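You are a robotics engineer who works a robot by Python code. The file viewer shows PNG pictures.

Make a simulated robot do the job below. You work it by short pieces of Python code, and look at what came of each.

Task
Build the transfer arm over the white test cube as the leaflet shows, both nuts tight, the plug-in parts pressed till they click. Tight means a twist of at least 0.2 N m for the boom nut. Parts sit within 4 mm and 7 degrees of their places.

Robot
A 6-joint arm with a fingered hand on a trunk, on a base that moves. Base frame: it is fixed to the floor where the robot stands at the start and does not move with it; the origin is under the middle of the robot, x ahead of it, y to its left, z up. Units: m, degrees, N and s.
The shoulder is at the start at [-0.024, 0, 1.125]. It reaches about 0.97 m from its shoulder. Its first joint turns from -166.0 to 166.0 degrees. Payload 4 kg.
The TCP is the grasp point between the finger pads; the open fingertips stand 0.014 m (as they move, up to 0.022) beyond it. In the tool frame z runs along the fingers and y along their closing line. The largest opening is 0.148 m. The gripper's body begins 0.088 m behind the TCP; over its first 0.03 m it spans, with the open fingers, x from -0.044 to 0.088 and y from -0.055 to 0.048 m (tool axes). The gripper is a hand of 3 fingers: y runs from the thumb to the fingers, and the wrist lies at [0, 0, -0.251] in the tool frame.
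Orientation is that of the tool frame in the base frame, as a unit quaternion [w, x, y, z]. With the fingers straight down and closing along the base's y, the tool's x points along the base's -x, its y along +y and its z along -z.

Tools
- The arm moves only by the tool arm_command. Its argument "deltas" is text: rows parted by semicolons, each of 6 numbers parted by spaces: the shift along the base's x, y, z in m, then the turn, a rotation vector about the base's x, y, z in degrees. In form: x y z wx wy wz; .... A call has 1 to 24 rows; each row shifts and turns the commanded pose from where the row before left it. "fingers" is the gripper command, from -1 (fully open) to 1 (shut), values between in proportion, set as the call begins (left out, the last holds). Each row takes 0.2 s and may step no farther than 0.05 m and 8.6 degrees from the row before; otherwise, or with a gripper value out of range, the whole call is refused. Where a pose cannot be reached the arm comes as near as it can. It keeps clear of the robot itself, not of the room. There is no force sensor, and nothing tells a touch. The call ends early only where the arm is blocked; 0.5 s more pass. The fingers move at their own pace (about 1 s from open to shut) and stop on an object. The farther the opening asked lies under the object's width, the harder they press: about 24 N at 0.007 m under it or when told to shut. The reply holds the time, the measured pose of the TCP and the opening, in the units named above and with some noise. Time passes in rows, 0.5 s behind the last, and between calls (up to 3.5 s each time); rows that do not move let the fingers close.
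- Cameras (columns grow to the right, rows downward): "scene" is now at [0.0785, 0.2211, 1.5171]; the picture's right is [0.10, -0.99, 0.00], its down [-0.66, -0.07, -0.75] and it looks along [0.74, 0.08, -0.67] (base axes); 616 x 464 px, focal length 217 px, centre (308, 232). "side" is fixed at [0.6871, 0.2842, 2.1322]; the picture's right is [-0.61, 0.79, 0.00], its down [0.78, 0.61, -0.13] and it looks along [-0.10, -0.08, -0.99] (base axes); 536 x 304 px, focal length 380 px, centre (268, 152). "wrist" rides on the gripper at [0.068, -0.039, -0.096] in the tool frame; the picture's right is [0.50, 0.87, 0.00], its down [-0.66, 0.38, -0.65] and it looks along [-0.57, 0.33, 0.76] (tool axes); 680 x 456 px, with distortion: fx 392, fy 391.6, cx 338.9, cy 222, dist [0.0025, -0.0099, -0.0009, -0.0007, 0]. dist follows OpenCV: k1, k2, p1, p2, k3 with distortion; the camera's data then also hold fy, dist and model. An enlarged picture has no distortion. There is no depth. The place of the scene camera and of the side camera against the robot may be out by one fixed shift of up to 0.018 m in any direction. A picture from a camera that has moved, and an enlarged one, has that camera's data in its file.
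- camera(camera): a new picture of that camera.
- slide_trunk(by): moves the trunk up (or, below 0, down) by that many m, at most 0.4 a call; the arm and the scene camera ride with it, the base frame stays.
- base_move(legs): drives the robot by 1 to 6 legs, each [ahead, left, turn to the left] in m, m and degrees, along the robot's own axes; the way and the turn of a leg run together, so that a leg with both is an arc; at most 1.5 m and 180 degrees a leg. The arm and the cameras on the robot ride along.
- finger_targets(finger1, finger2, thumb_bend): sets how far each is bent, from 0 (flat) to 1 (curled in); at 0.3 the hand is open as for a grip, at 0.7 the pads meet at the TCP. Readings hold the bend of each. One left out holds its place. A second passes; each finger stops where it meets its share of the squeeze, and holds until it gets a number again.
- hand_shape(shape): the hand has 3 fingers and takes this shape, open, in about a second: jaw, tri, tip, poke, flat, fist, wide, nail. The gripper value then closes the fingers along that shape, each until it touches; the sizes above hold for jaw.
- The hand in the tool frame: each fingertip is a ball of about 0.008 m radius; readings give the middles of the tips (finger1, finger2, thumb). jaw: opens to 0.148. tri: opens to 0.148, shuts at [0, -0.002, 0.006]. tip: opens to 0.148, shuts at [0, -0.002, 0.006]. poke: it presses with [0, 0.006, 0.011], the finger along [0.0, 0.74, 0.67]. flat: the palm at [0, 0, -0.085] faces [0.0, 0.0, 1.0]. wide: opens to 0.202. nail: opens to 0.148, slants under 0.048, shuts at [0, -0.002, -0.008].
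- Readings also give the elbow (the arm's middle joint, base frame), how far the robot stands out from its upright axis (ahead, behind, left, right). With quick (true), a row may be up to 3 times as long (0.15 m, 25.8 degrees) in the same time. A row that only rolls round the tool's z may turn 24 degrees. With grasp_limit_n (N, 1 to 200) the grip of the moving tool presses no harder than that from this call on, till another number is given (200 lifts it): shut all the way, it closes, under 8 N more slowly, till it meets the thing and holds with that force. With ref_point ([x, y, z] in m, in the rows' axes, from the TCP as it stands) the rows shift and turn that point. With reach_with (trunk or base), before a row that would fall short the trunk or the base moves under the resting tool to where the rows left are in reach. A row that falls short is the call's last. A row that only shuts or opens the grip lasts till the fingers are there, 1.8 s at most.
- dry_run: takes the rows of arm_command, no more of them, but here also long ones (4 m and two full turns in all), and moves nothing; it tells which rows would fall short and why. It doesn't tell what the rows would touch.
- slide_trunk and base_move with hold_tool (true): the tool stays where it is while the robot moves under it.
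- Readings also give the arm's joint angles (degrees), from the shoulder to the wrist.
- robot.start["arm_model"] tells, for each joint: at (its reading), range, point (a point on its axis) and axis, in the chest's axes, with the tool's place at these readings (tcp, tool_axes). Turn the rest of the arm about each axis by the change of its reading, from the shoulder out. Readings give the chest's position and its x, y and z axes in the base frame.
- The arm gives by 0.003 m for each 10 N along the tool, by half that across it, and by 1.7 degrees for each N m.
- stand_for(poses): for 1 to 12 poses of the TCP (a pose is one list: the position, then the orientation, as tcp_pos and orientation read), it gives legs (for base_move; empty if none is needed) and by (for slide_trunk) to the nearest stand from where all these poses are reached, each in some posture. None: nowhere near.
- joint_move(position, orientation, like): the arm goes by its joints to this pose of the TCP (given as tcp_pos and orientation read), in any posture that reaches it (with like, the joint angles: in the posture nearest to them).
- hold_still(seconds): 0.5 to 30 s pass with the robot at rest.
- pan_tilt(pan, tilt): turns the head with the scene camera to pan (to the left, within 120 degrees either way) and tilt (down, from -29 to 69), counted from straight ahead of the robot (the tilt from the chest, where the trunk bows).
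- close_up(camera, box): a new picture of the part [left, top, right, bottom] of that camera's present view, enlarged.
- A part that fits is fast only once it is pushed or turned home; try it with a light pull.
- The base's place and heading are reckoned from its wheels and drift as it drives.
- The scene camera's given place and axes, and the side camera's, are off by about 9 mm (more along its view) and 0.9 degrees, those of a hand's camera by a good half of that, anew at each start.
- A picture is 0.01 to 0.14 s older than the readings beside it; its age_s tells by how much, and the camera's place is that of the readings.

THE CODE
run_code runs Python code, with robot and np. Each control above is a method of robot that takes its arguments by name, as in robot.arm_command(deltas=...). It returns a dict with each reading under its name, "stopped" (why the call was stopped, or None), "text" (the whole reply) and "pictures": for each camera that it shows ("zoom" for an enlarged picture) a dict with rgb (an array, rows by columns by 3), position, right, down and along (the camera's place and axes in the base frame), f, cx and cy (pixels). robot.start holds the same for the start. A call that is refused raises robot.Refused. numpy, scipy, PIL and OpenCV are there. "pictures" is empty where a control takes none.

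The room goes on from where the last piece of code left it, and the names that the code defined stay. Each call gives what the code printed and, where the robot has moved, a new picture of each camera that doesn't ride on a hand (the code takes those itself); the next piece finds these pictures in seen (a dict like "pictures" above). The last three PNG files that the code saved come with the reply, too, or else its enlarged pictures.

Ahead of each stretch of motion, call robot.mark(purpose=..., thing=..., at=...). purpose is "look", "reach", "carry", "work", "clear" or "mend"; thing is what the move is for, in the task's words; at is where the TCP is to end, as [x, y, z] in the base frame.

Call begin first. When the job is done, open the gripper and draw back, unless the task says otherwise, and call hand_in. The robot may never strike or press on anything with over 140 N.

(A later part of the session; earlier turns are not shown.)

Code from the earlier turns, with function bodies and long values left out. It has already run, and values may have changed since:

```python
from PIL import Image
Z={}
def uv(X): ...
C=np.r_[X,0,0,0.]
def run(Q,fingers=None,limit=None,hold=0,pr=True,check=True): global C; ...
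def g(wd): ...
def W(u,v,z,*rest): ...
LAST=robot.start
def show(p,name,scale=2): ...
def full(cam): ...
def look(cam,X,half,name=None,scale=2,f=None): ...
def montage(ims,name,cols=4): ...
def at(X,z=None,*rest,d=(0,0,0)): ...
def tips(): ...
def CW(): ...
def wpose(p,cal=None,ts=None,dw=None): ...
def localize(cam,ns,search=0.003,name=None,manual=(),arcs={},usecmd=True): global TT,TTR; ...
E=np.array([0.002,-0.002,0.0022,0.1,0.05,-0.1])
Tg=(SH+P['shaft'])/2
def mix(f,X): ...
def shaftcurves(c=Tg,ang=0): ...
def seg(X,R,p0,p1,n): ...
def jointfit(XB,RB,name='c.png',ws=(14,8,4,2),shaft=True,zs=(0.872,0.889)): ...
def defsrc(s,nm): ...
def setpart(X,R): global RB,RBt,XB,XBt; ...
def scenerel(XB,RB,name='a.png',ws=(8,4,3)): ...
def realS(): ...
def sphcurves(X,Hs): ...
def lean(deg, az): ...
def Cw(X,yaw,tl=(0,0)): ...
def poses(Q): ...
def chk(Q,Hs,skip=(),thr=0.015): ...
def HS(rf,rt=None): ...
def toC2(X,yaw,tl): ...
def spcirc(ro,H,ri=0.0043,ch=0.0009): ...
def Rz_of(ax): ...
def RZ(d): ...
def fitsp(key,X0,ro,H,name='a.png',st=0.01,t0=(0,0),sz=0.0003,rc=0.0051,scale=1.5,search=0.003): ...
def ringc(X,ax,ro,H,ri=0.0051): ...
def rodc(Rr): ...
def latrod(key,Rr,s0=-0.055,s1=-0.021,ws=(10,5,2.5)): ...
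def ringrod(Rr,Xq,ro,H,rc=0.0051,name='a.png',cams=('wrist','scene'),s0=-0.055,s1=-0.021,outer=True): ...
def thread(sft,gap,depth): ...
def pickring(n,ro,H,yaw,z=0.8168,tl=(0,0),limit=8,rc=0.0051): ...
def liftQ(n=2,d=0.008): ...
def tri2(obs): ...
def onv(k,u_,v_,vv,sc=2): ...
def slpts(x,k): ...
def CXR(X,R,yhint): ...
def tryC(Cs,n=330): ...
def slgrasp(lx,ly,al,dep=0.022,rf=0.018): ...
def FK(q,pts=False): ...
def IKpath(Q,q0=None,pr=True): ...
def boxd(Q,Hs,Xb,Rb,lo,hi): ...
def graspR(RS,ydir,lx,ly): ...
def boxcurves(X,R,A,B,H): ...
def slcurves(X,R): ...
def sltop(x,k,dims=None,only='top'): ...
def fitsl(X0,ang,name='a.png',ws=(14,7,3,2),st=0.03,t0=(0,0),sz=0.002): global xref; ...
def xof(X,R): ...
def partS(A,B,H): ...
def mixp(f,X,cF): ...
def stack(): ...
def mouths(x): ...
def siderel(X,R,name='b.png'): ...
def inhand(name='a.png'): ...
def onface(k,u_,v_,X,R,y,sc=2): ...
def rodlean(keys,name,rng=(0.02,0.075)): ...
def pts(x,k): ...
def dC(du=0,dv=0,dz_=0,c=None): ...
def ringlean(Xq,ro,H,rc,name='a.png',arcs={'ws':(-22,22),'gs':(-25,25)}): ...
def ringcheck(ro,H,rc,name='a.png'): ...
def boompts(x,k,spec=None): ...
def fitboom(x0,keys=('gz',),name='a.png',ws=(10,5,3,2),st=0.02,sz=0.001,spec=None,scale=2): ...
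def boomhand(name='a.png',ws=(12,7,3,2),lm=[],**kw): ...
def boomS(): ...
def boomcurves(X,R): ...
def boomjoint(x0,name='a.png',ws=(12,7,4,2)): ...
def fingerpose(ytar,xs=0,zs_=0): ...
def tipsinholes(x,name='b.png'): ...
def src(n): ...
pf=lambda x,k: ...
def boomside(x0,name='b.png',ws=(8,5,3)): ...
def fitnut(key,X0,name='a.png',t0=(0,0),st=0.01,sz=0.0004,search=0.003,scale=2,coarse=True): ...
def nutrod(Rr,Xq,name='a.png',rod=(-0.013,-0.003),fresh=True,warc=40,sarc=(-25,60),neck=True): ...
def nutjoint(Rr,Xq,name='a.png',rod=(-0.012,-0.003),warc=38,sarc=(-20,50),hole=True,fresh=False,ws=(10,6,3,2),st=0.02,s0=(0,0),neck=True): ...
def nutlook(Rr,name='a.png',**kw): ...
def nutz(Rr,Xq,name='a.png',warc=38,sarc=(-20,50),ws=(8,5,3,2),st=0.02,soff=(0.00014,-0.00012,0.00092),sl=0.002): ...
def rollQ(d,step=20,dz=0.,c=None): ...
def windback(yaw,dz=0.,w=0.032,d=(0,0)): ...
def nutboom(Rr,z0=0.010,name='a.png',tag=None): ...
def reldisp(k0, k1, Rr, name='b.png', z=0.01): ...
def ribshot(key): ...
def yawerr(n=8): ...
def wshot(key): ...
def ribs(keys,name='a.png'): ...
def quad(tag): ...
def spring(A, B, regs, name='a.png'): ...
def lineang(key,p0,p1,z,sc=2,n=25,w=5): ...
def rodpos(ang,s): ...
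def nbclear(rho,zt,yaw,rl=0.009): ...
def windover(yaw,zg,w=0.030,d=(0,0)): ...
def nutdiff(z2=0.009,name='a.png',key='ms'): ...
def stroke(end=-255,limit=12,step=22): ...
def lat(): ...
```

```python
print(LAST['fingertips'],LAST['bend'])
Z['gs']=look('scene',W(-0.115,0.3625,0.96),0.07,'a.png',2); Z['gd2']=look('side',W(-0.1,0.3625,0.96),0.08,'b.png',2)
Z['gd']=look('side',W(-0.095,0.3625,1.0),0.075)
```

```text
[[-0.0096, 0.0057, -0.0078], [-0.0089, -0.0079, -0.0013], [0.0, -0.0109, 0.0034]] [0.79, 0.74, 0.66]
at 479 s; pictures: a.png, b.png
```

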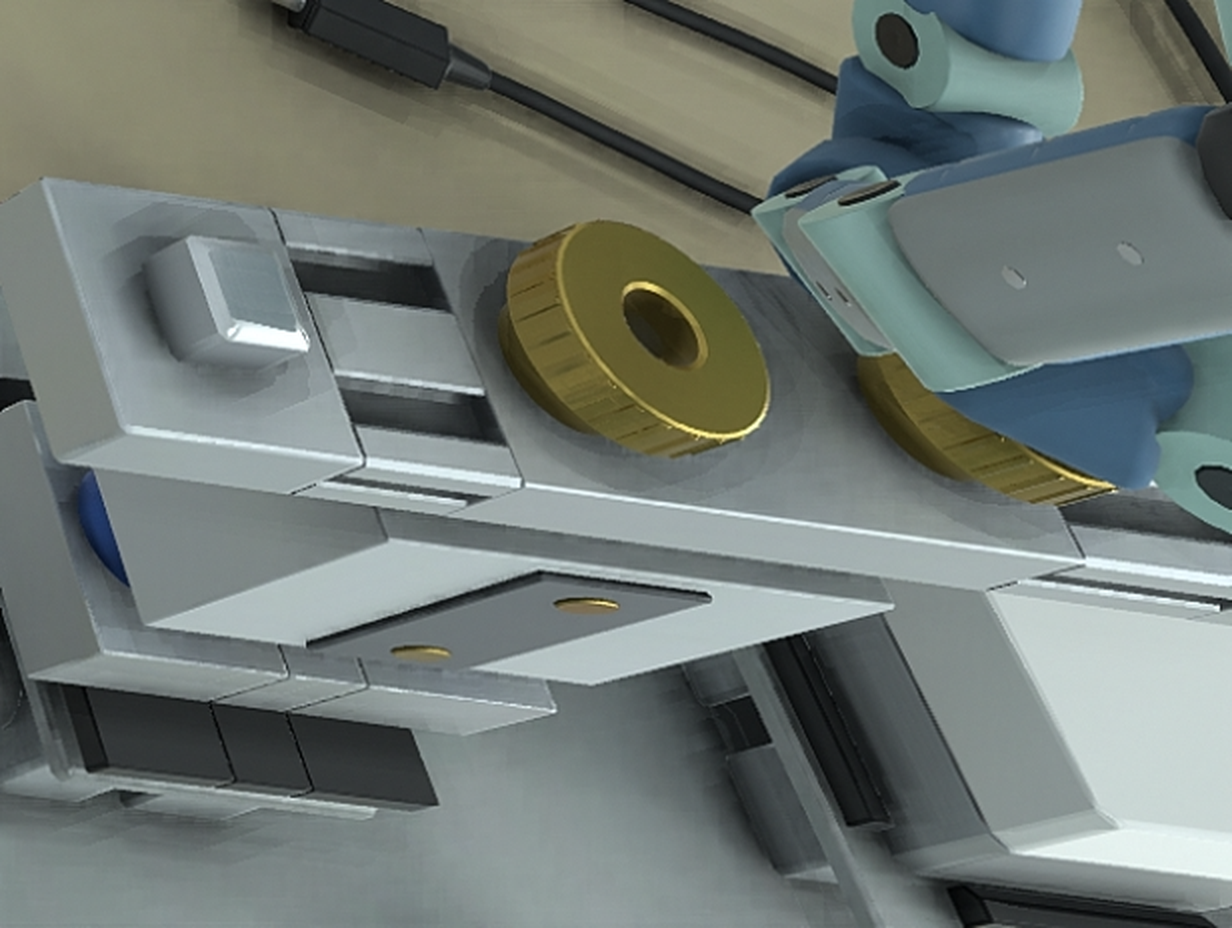

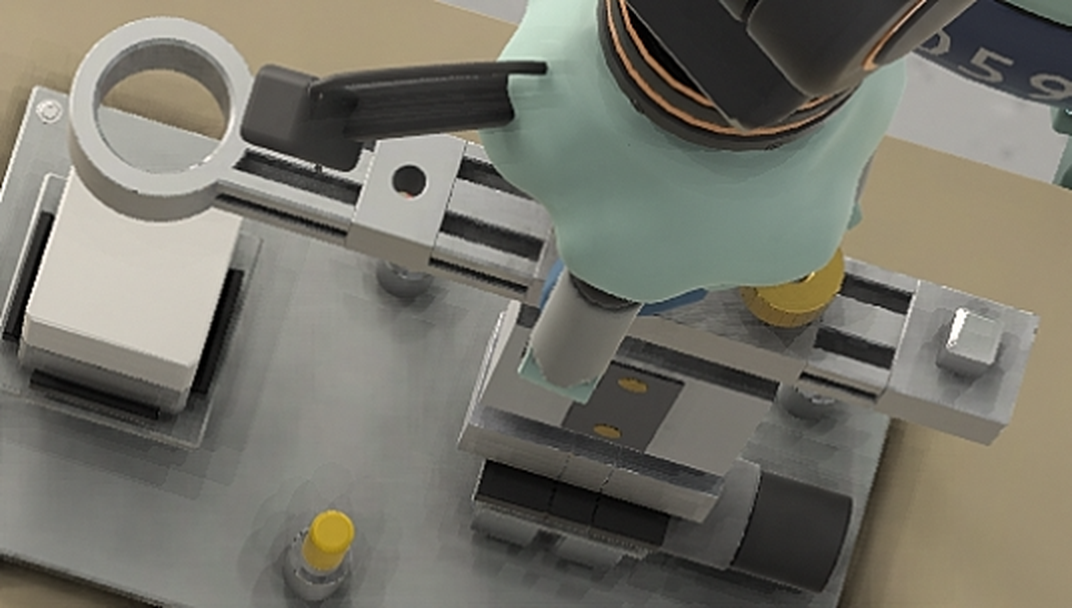

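```python
robot.mark(purpose='mend',thing='second boom nut',at=list(map(float,C[:3]+E[:3]+[0,0,0.014])))
Cg=C.copy()
run(np.array([C,dC(0,0.003,0.004),dC(0,0.004,0.010),dC(0,0.003,0.016)]),limit=3); tips()
c1=dC(0,0,0.016,Cg); run(np.array([C,c1,c1]),fingers=g(0.040),limit=200); tips(); lat()
xb=boomside(np.r_[at(Tg,1.011),np.radians(-3.0),0,0],name='b.png'); dzn=nutdiff(0.006,name='c.png'); Z['wf']=full('wrist'); show('wf','a.png')
```

```text
t=481.2 tcp [0.3034 0.2309 1.0511] err mm [ 1.16 -3.85  1.71] yaw -255.99 (-256.00) tilt [0.21 0.11] w 0.0001 stop None
tips r [5.9 7.9 8.3] z [6.5 7.5 6. ] centre [-1.12 -0.99] R-8 -0.64 bend [0.71, 0.7, 0.7]
t=482.1 tcp [0.3002 0.2313 1.0513] err mm [ 0.73 -2.39  1.87] yaw -255.91 (-256.00) tilt [0.32 0.27] w 0.0383 stop None
tips r [27.9 26.6 28.1] z [6.8 6.2 5.6] centre [ 0.79 -0.57] R-8 19.54 bend [0.59, 0.6, 0.59]
finger side bend mm [ 0.2 -0. ] j6 152.5 j1 31.0
 snap n [106] median px 1.38
centre [1.32 0.92 0.  ] ang -3.64 ring [0.0066 0.3547 1.011 ]
second nut above first -2.25 mm; line 2.33 deg; first at [-0.65 -1.05  7.2 ]
at 482 s; pictures: scene, side, b.png, c.png, a.png
```

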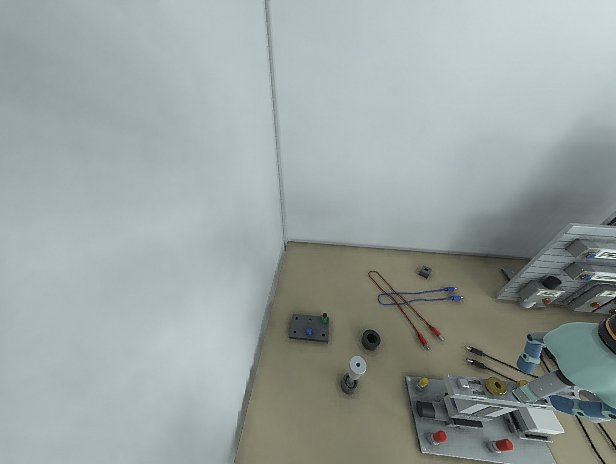

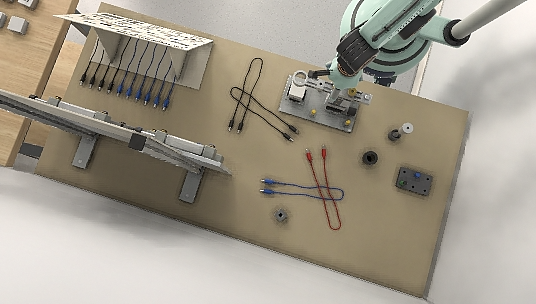

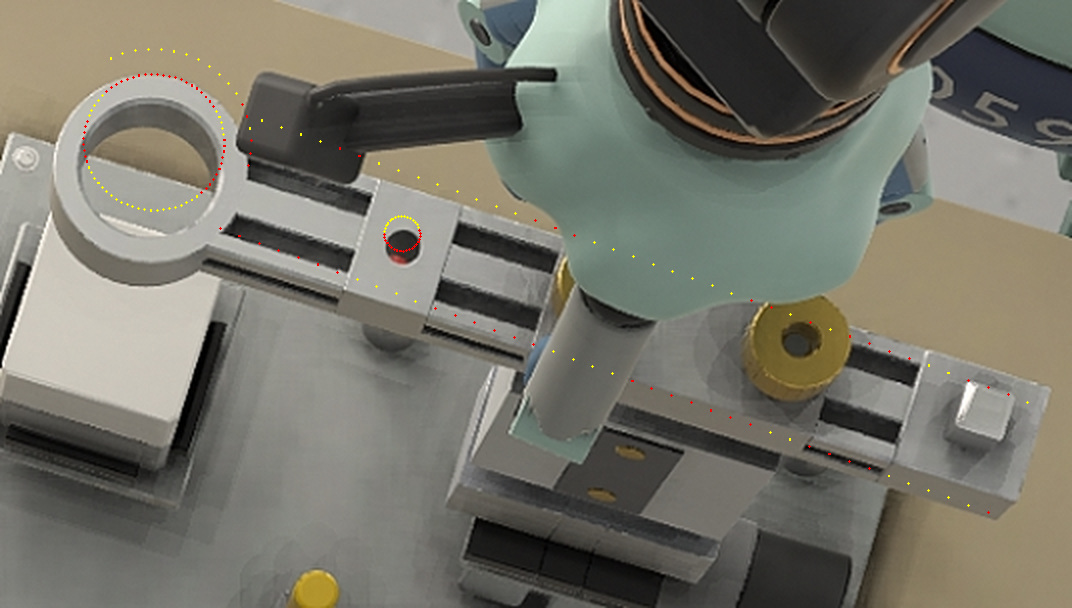

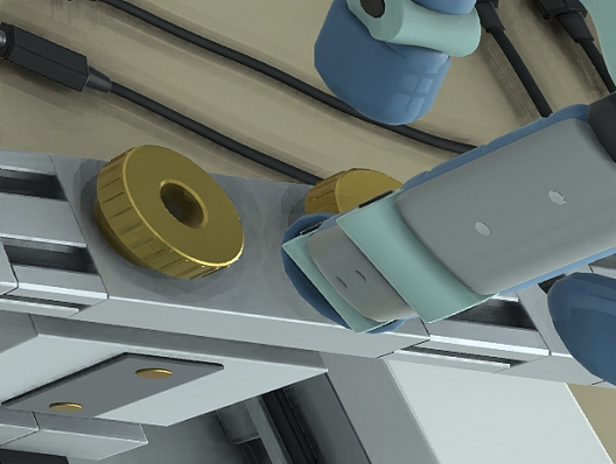

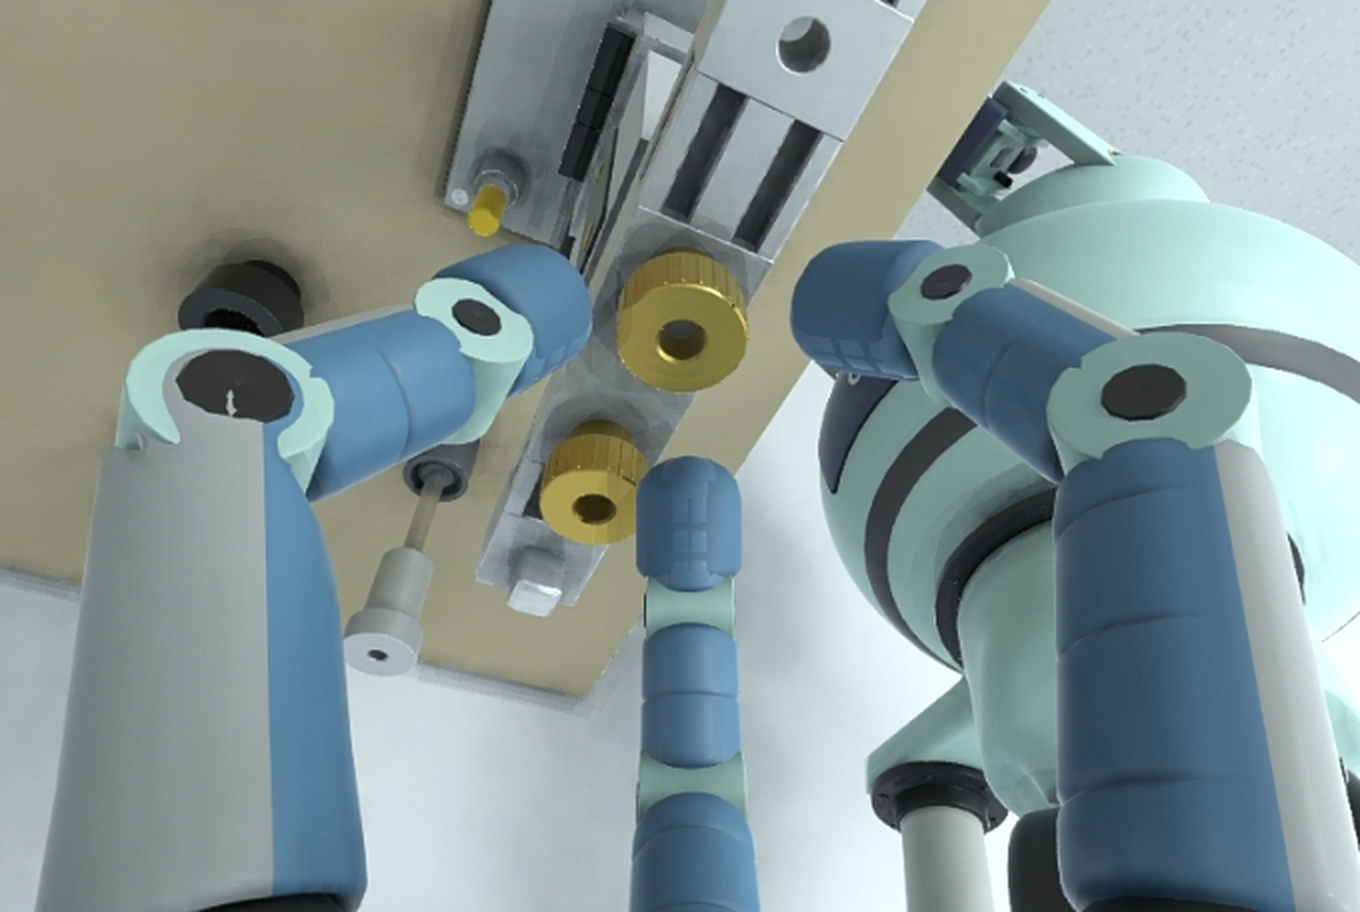

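```python
xb=boomside(np.r_[at(Tg,1.011),np.radians(-0.7),0,0],name=None)
robot.mark(purpose='work',thing='second boom nut',at=list(map(float,Cg[:3]+E[:3]-[0,0,0.001])))
c2=Cg.copy(); c2[2]=1.0322; c2[3]=-192; c2=dC(0,0.0003,0,c2)
Q=rollQ(-192-C[3],22); Q=np.vstack([Q,c2+[0,0,0.008,0,0,0],c2+[0,0,0.002,0,0,0],c2]); run(Q); dzn=nutdiff(0.006,name='c.png')
localize('wrist',[]); Xn=np.array(rodpos(-0.3,1))+[0,0,0.0058]
Z['ws']=look('wrist',Xn-[0,0,0.008],0.026); Z['gs']=look('scene',Xn-[0,0,0.012],0.03); x=nutz(rodpos(-0.3,1),Xn,sl=0.0004,soff=(0.00005,0.00002,0.00112)); wshot('r0o')
```

```text
snap n [187] median px 0.69
centre [0.53 0.27 0.04] ang -0.64 ring [0.0061 0.3612 1.0111]
t=483.5 tcp [0.3011 0.2323 1.0338] err mm [ 1.41 -1.55  1.56] yaw -192.06 (-192.00) tilt [-0.41 -0.01] w 0.039 stop None
second nut above first 0.02 mm; line 0.00 deg; first at [-0.65 -1.13  7.2 ]
 resid [ 0.  0. -0.  0.  0.  0.]
 true tcp uvz [-0.1084  0.3621  1.0336] yaw 168.23 tilt [-0.41 -0.01] true-cmd [ 1.66 -2.36  1.35]
 snap n [70, 70] median px 0.17
top [-0.35  0.17  5.74] lean [0.09 0.56] woff [ 0.29 -0.44  0.58] sd [0.38 0.43 0.64] [0.49 0.43] in hand [0.23 0.39 0.74]
at 484 s; pictures: scene, side, c.png, a.png
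```

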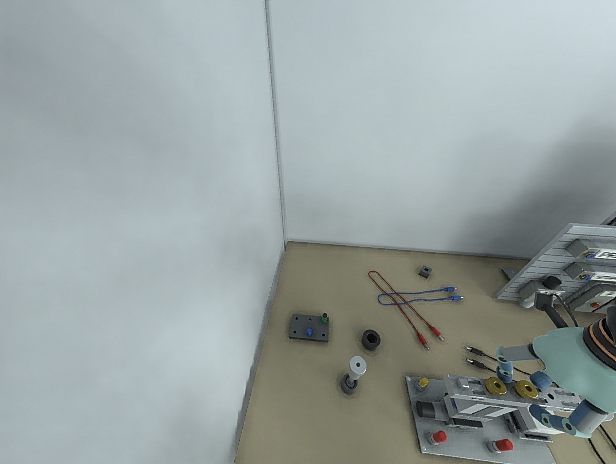

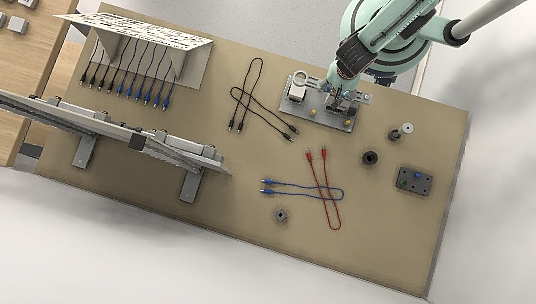

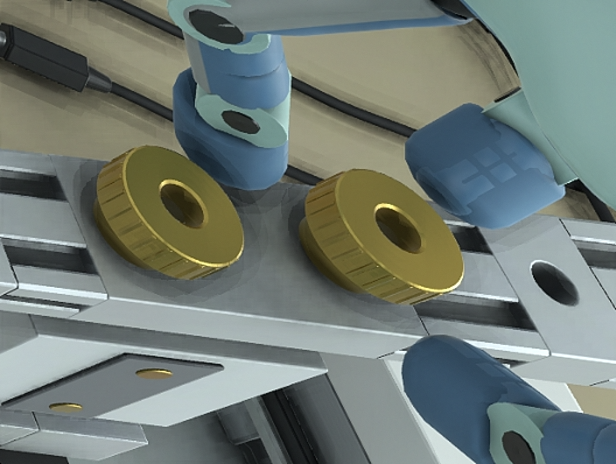

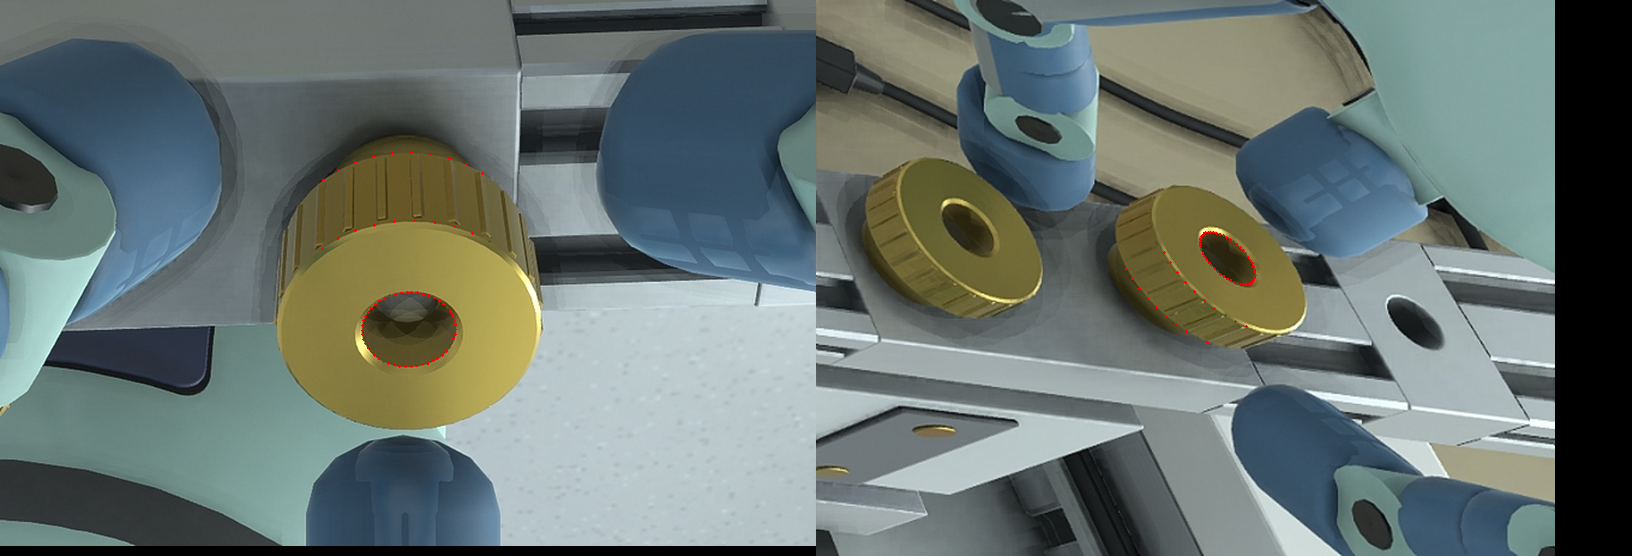

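```python
c1=dC(0,-0.0005,-0.0012); run(np.array([C,c1,c1,c1]),fingers=1,limit=200); tips(); lat(); wshot('r0')
run(rollQ(-28,5.6)); tips(); lat(); wshot('r1'); xb=boomside(np.r_[at(Tg,1.011),np.radians(-3.0),0,0],name='c.png',ws=(20,12,5,3))
ribs(['r0','r1']); montage([Image.fromarray(Z[k]['rgb']) for k in ('r0','r1')],'b.png',2); quad('LA')
```

```text
t=484.6 tcp [0.3006 0.2307 1.0337] err mm [ 1.31 -3.    2.73] yaw -192.04 (-192.00) tilt [-0.35 -0.09] w 0.017 stop None
tips r [17.8 17.1 18.9] z [6.5 7.  7.2] centre [ 0.4  -0.97] R-8 9.93 bend [0.64, 0.65, 0.65]
finger side bend mm [-0.2 -0.9] j6 89.6 j1 30.1
t=486.8 tcp [0.3011 0.2296 1.0328] err mm [ 1.84 -4.04  1.82] yaw -219.71 (-220.00) tilt [-0.16  0.26] w 0.0189 stop None
tips r [15.1 17.  16.6] z [4.5 5.3 5.1] centre [-1.19 -0.3 ] R-8 8.34 bend [0.67, 0.65, 0.64]
finger side bend mm [-3.2 -3.2] j6 117.0 j1 30.2
 snap n [179] median px 0.63
centre [0.03 0.12 0.05] ang -3.51 ring [0.0053 0.3542 1.0111]
yaw err 0.291 sd 0.000; z err 1.82 sd 0.00
at 487 s; pictures: scene, side, c.png, a.png, b.png
```

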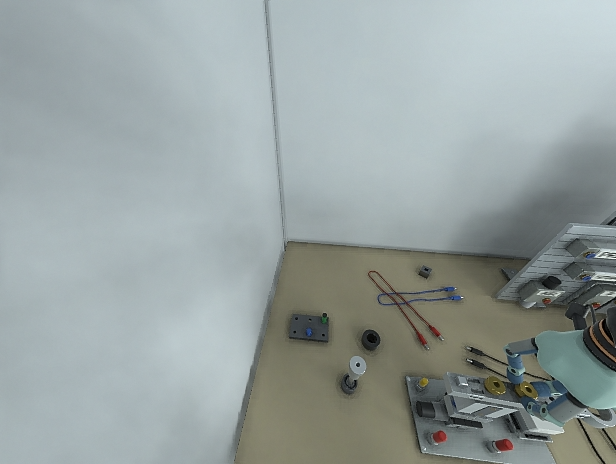

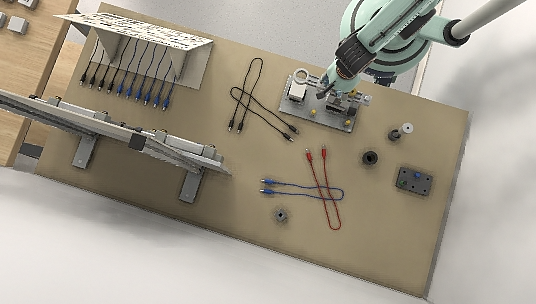

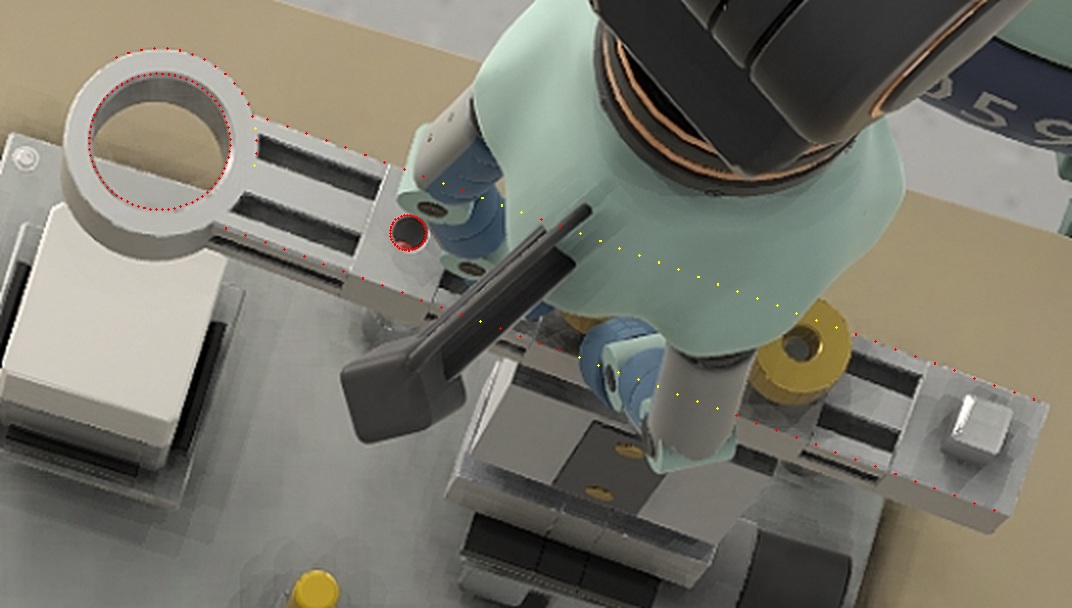

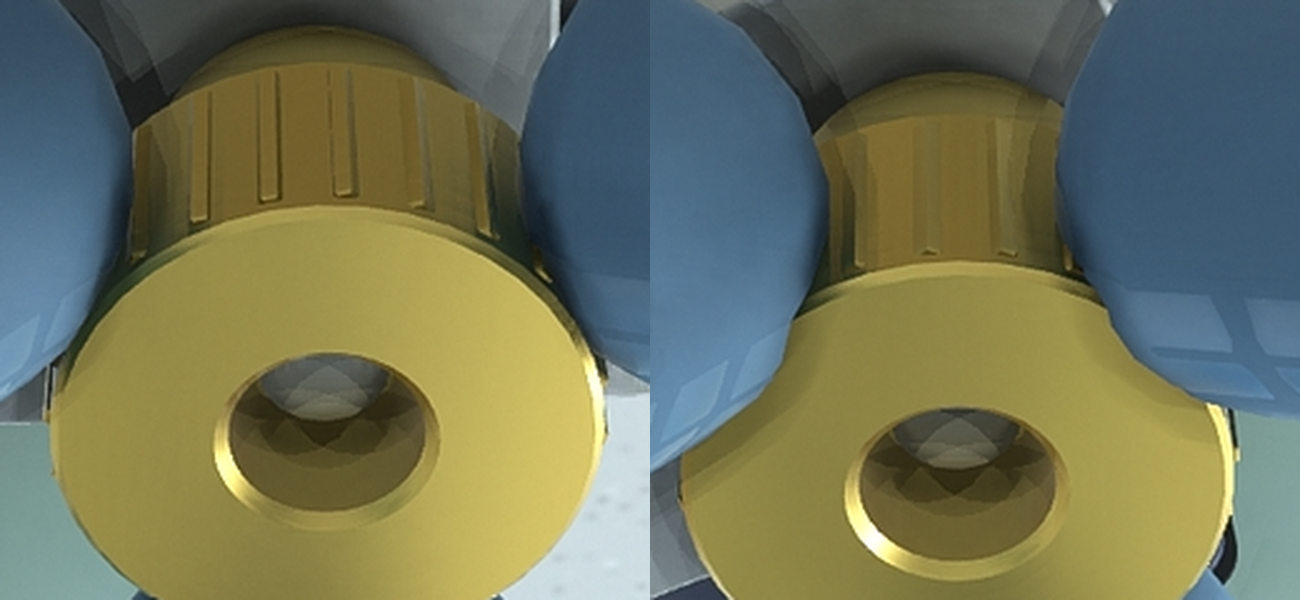

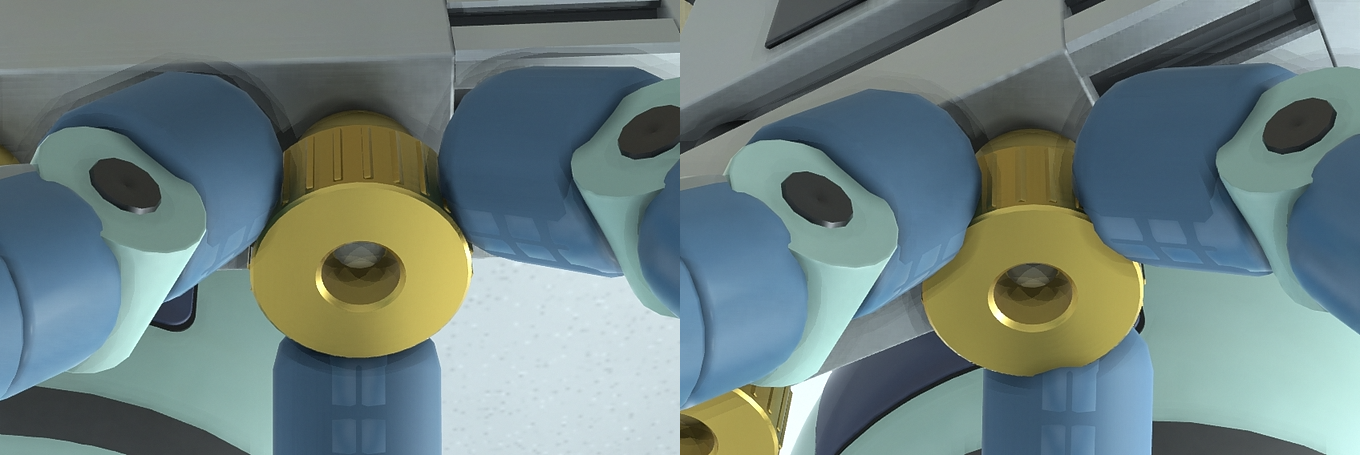

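```python
run(rollQ(-7,3.5)); tips(); lat(); wshot('r2'); xb=boomside(np.r_[at(Tg,1.011),np.radians(-3.5),0,0],name=None)
ribs(['r1','r2']); montage([Image.fromarray(Z[k]['rgb']) for k in ('r1','r2')],'b.png',2); quad('LA')
```

```text
t=487.7 tcp [0.3003 0.2339 1.0336] err mm [1.05 0.24 2.63] yaw -226.59 (-227.00) tilt [-0.09  0.05] w 0.0162 stop None
tips r [14.6 12.1 11.6] z [-8.7 -1.4  3.1] centre [-0.05  2.03] R-8 5.64 bend [0.8, 0.74, 0.66]
finger side bend mm [12.8 11.8] j6 123.8 j1 30.1
 snap n [110] median px 1.07
centre [ 1.05 -0.51 -0.  ] ang -3.91 ring [0.0063 0.3526 1.011 ]
yaw err 0.411 sd 0.000; z err 2.63 sd 0.00
at 488 s; pictures: scene, side, a.png, b.png
```

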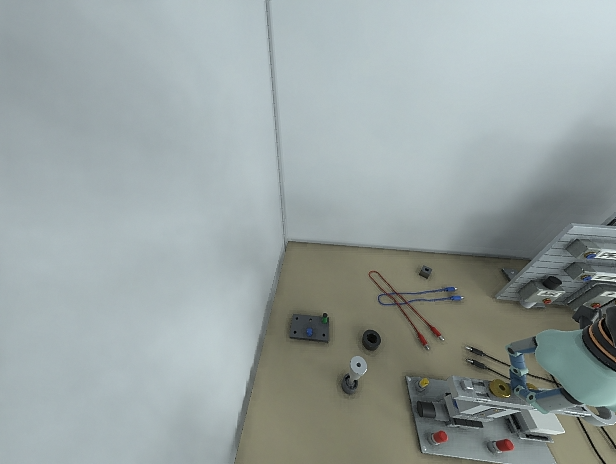

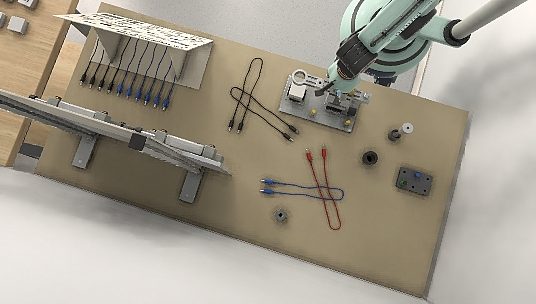

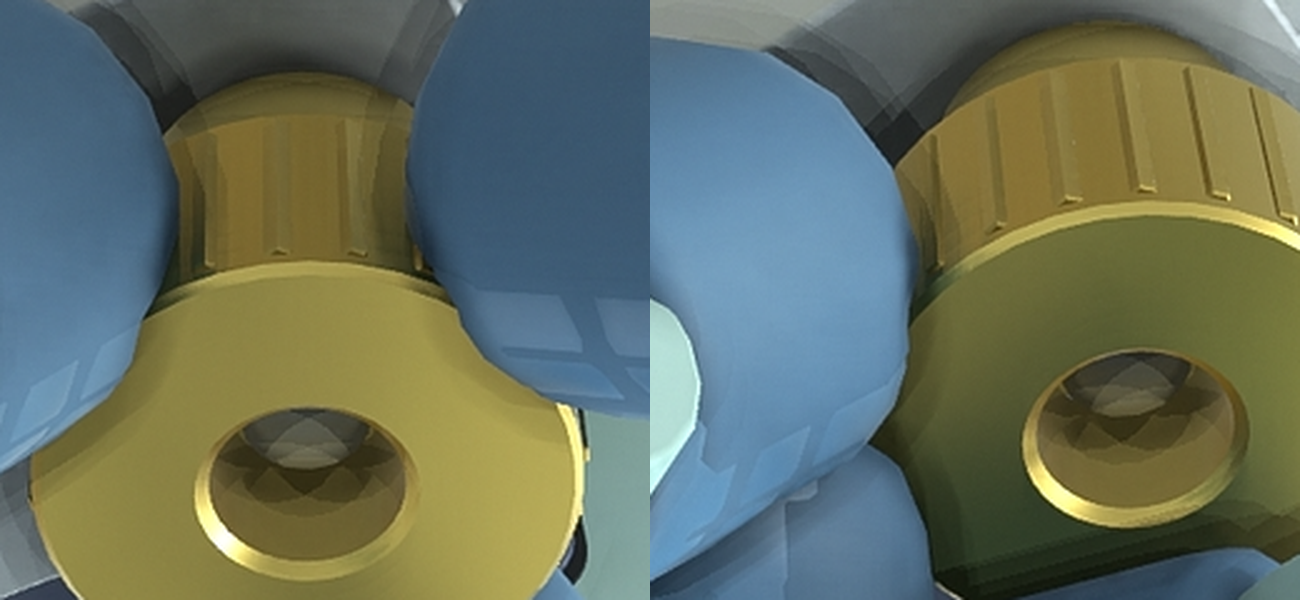

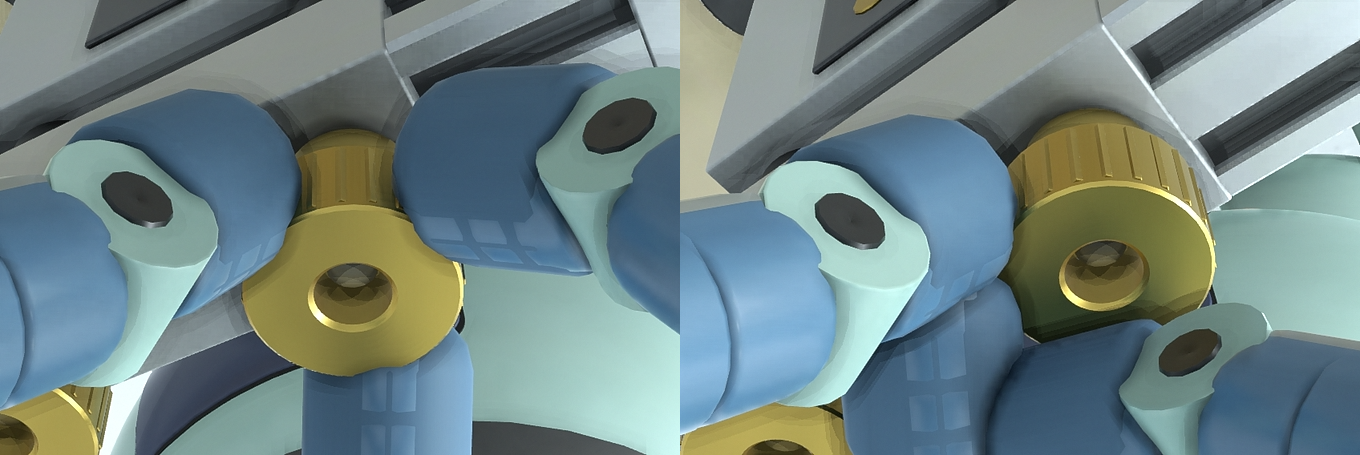

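```python
Z['nC']=Z['ms']
robot.mark(purpose='clear',thing='second boom nut',at=list(map(float,C[:3]+E[:3]+[0,0,0.03])))
Cg=C.copy()
run(np.array([C,dC(-0.001,0.003,0.004),dC(-0.0015,0.004,0.011),dC(-0.001,0.003,0.022),dC(-0.001,0.003,0.034)]),limit=3); tips()
xb=boomside(np.r_[at(Tg,1.011),np.radians(-1.5),0,0],name='b.png',ws=(25,15,6,3)); dzn=nutdiff(0.006,name=None or 'c.png')
montage([Image.fromarray(Z[k]['rgb']).crop((70,120,500,330)).resize((1290,630),Image.LANCZOS) for k in ('nC','ms')],'a.png',1)
```

```text
t=489.8 tcp [0.3049 0.2331 1.0667] err mm [ 3.2  -2.54  1.69] yaw -226.90 (-227.00) tilt [0.02 0.06] w 0.0002 stop None
tips r [6.  7.5 7.7] z [7.2 6.9 5.7] centre [-0.86 -0.67] R-8 -0.95 bend [0.7, 0.7, 0.7]
 snap n [191] median px 0.68
centre [0.46 0.48 0.03] ang -0.67 ring [0.006  0.3614 1.0111]
second nut above first 0.04 mm; line 0.02 deg; first at [-0.66 -0.98  7.2 ]
at 490 s; pictures: scene, side, b.png, c.png, a.png
```

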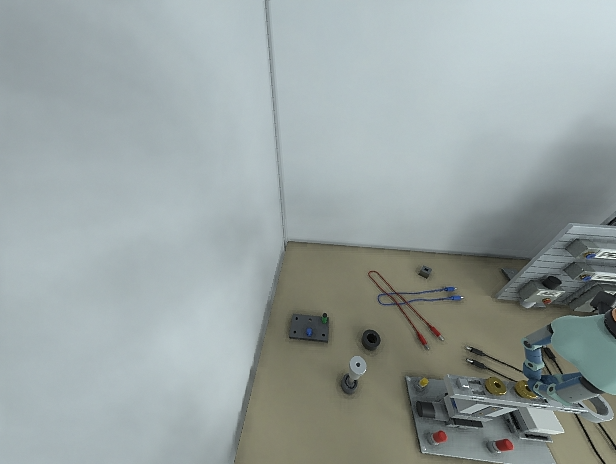

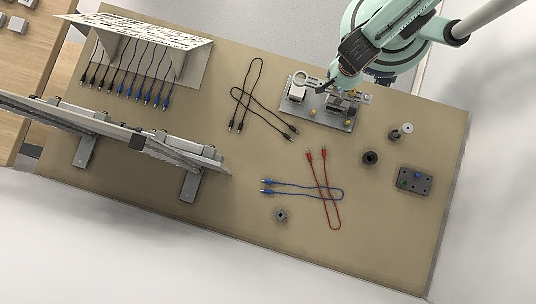

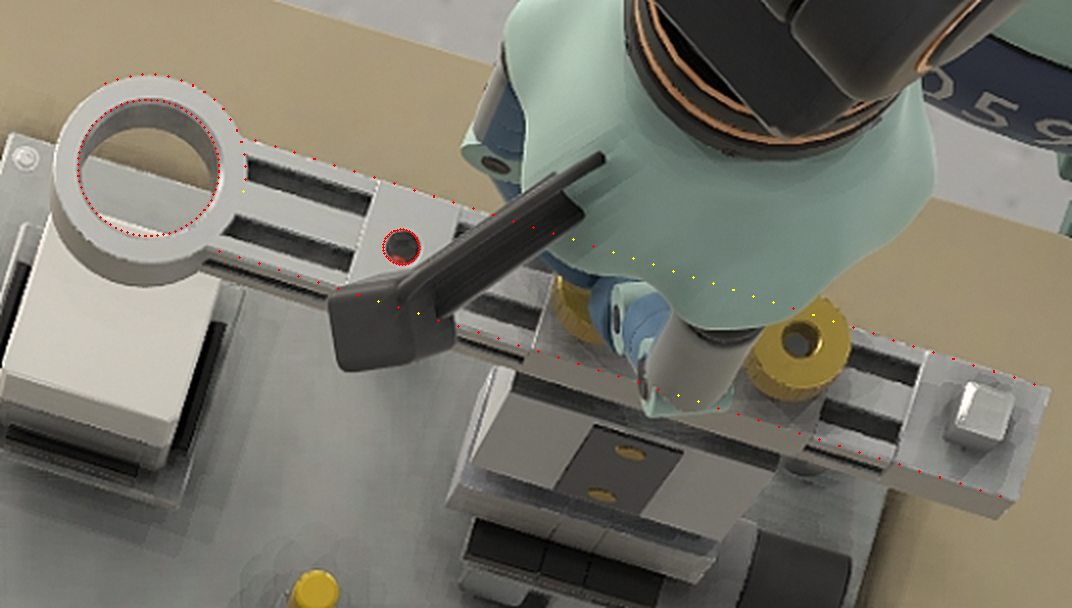

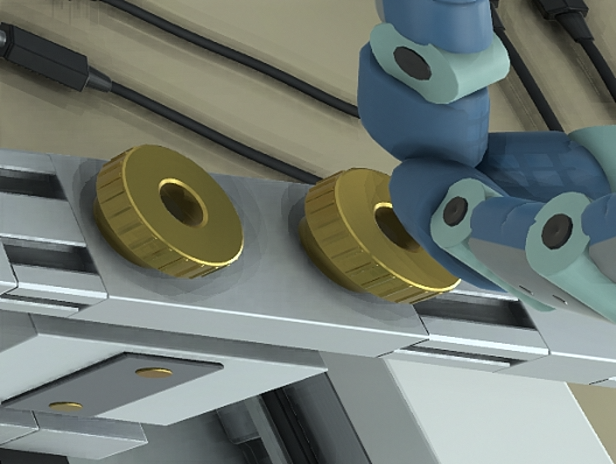

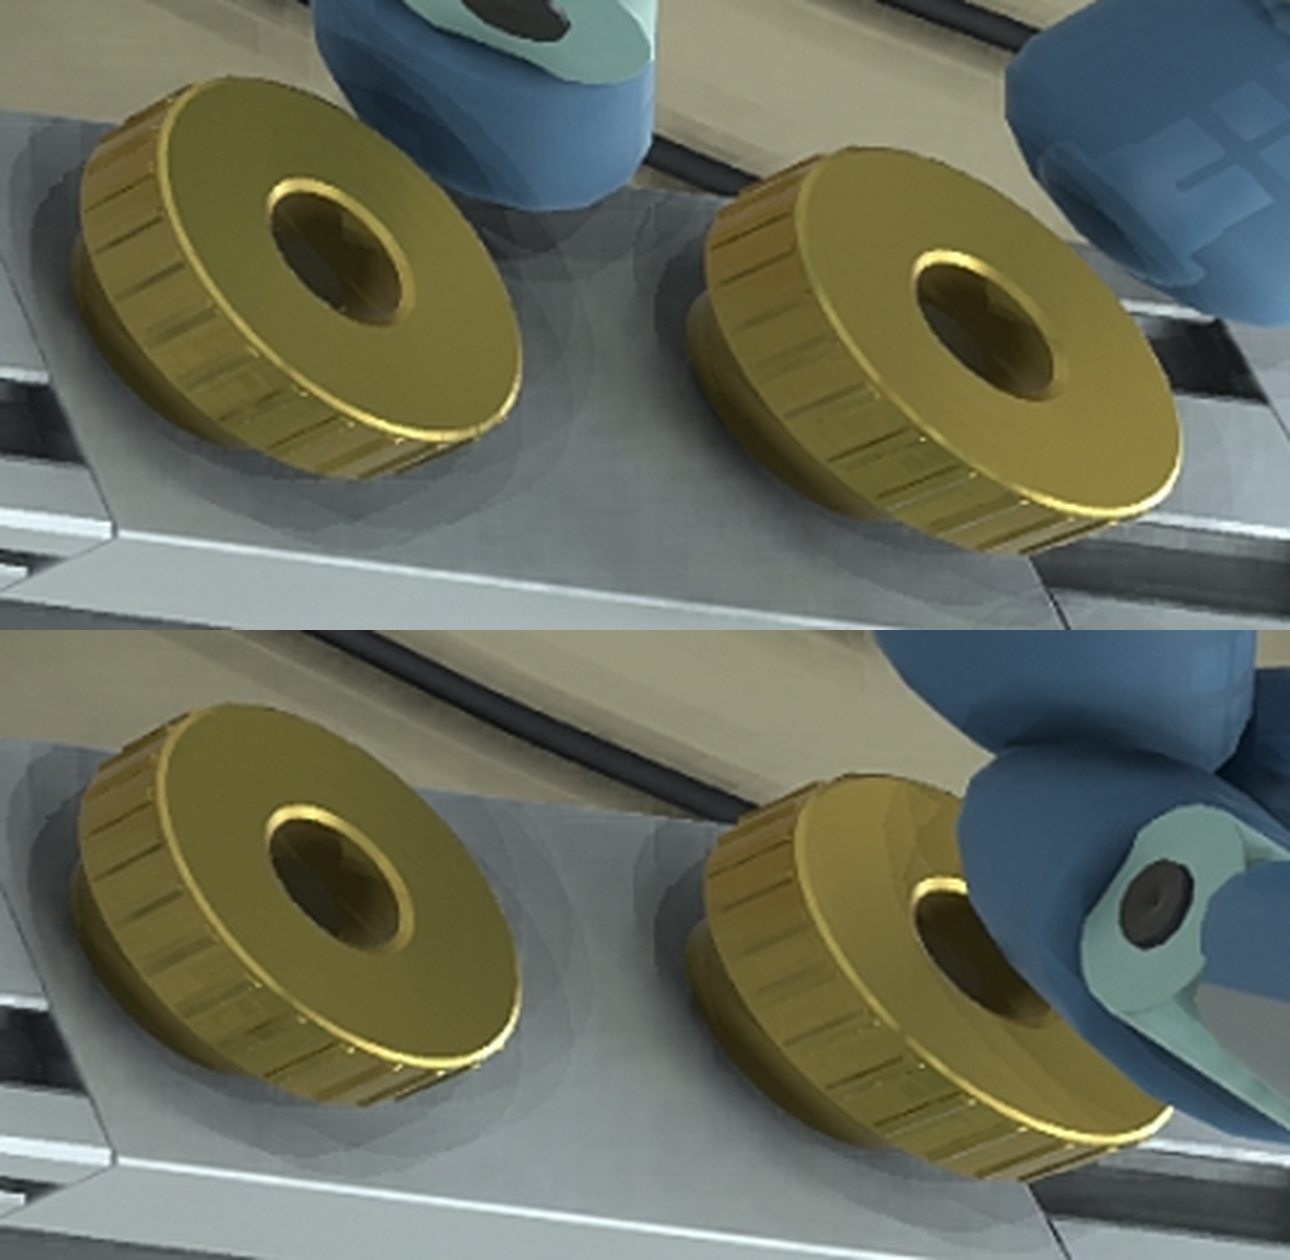

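```python
localize('wrist',[]); Z['k2']=look('wrist',np.array(rodpos(-0.3,1))+[0,0,0.0],0.016,'a.png',2); Z['k1']=look('wrist',np.array(rodpos(-0.3,-1))+[0,0,0.0],0.016,'b.png',2)
for k,s_q in (('k2',1),('k1',-1)):
    d=uv(wpose(Z[k])[0]-rodpos(-0.3,s_q)); print(k,'camera az %.1f'%np.degrees(np.arctan2(-d[0],d[1])))
im=Image.fromarray(Z['r0o']['rgb']).crop((230,80,490,340)).resize((910,910),Image.LANCZOS); im.save('c.png')
```

```text
resid [-0.  0.  0.  0.  0.  0.]
 true tcp uvz [-0.1087  0.3652  1.0661] yaw 133.38 tilt [0.02 0.06] true-cmd [ 2.49 -2.76  1.08]
k2 camera az -34.3
k1 camera az -54.1
at 490 s; pictures: a.png, b.png, c.png
```

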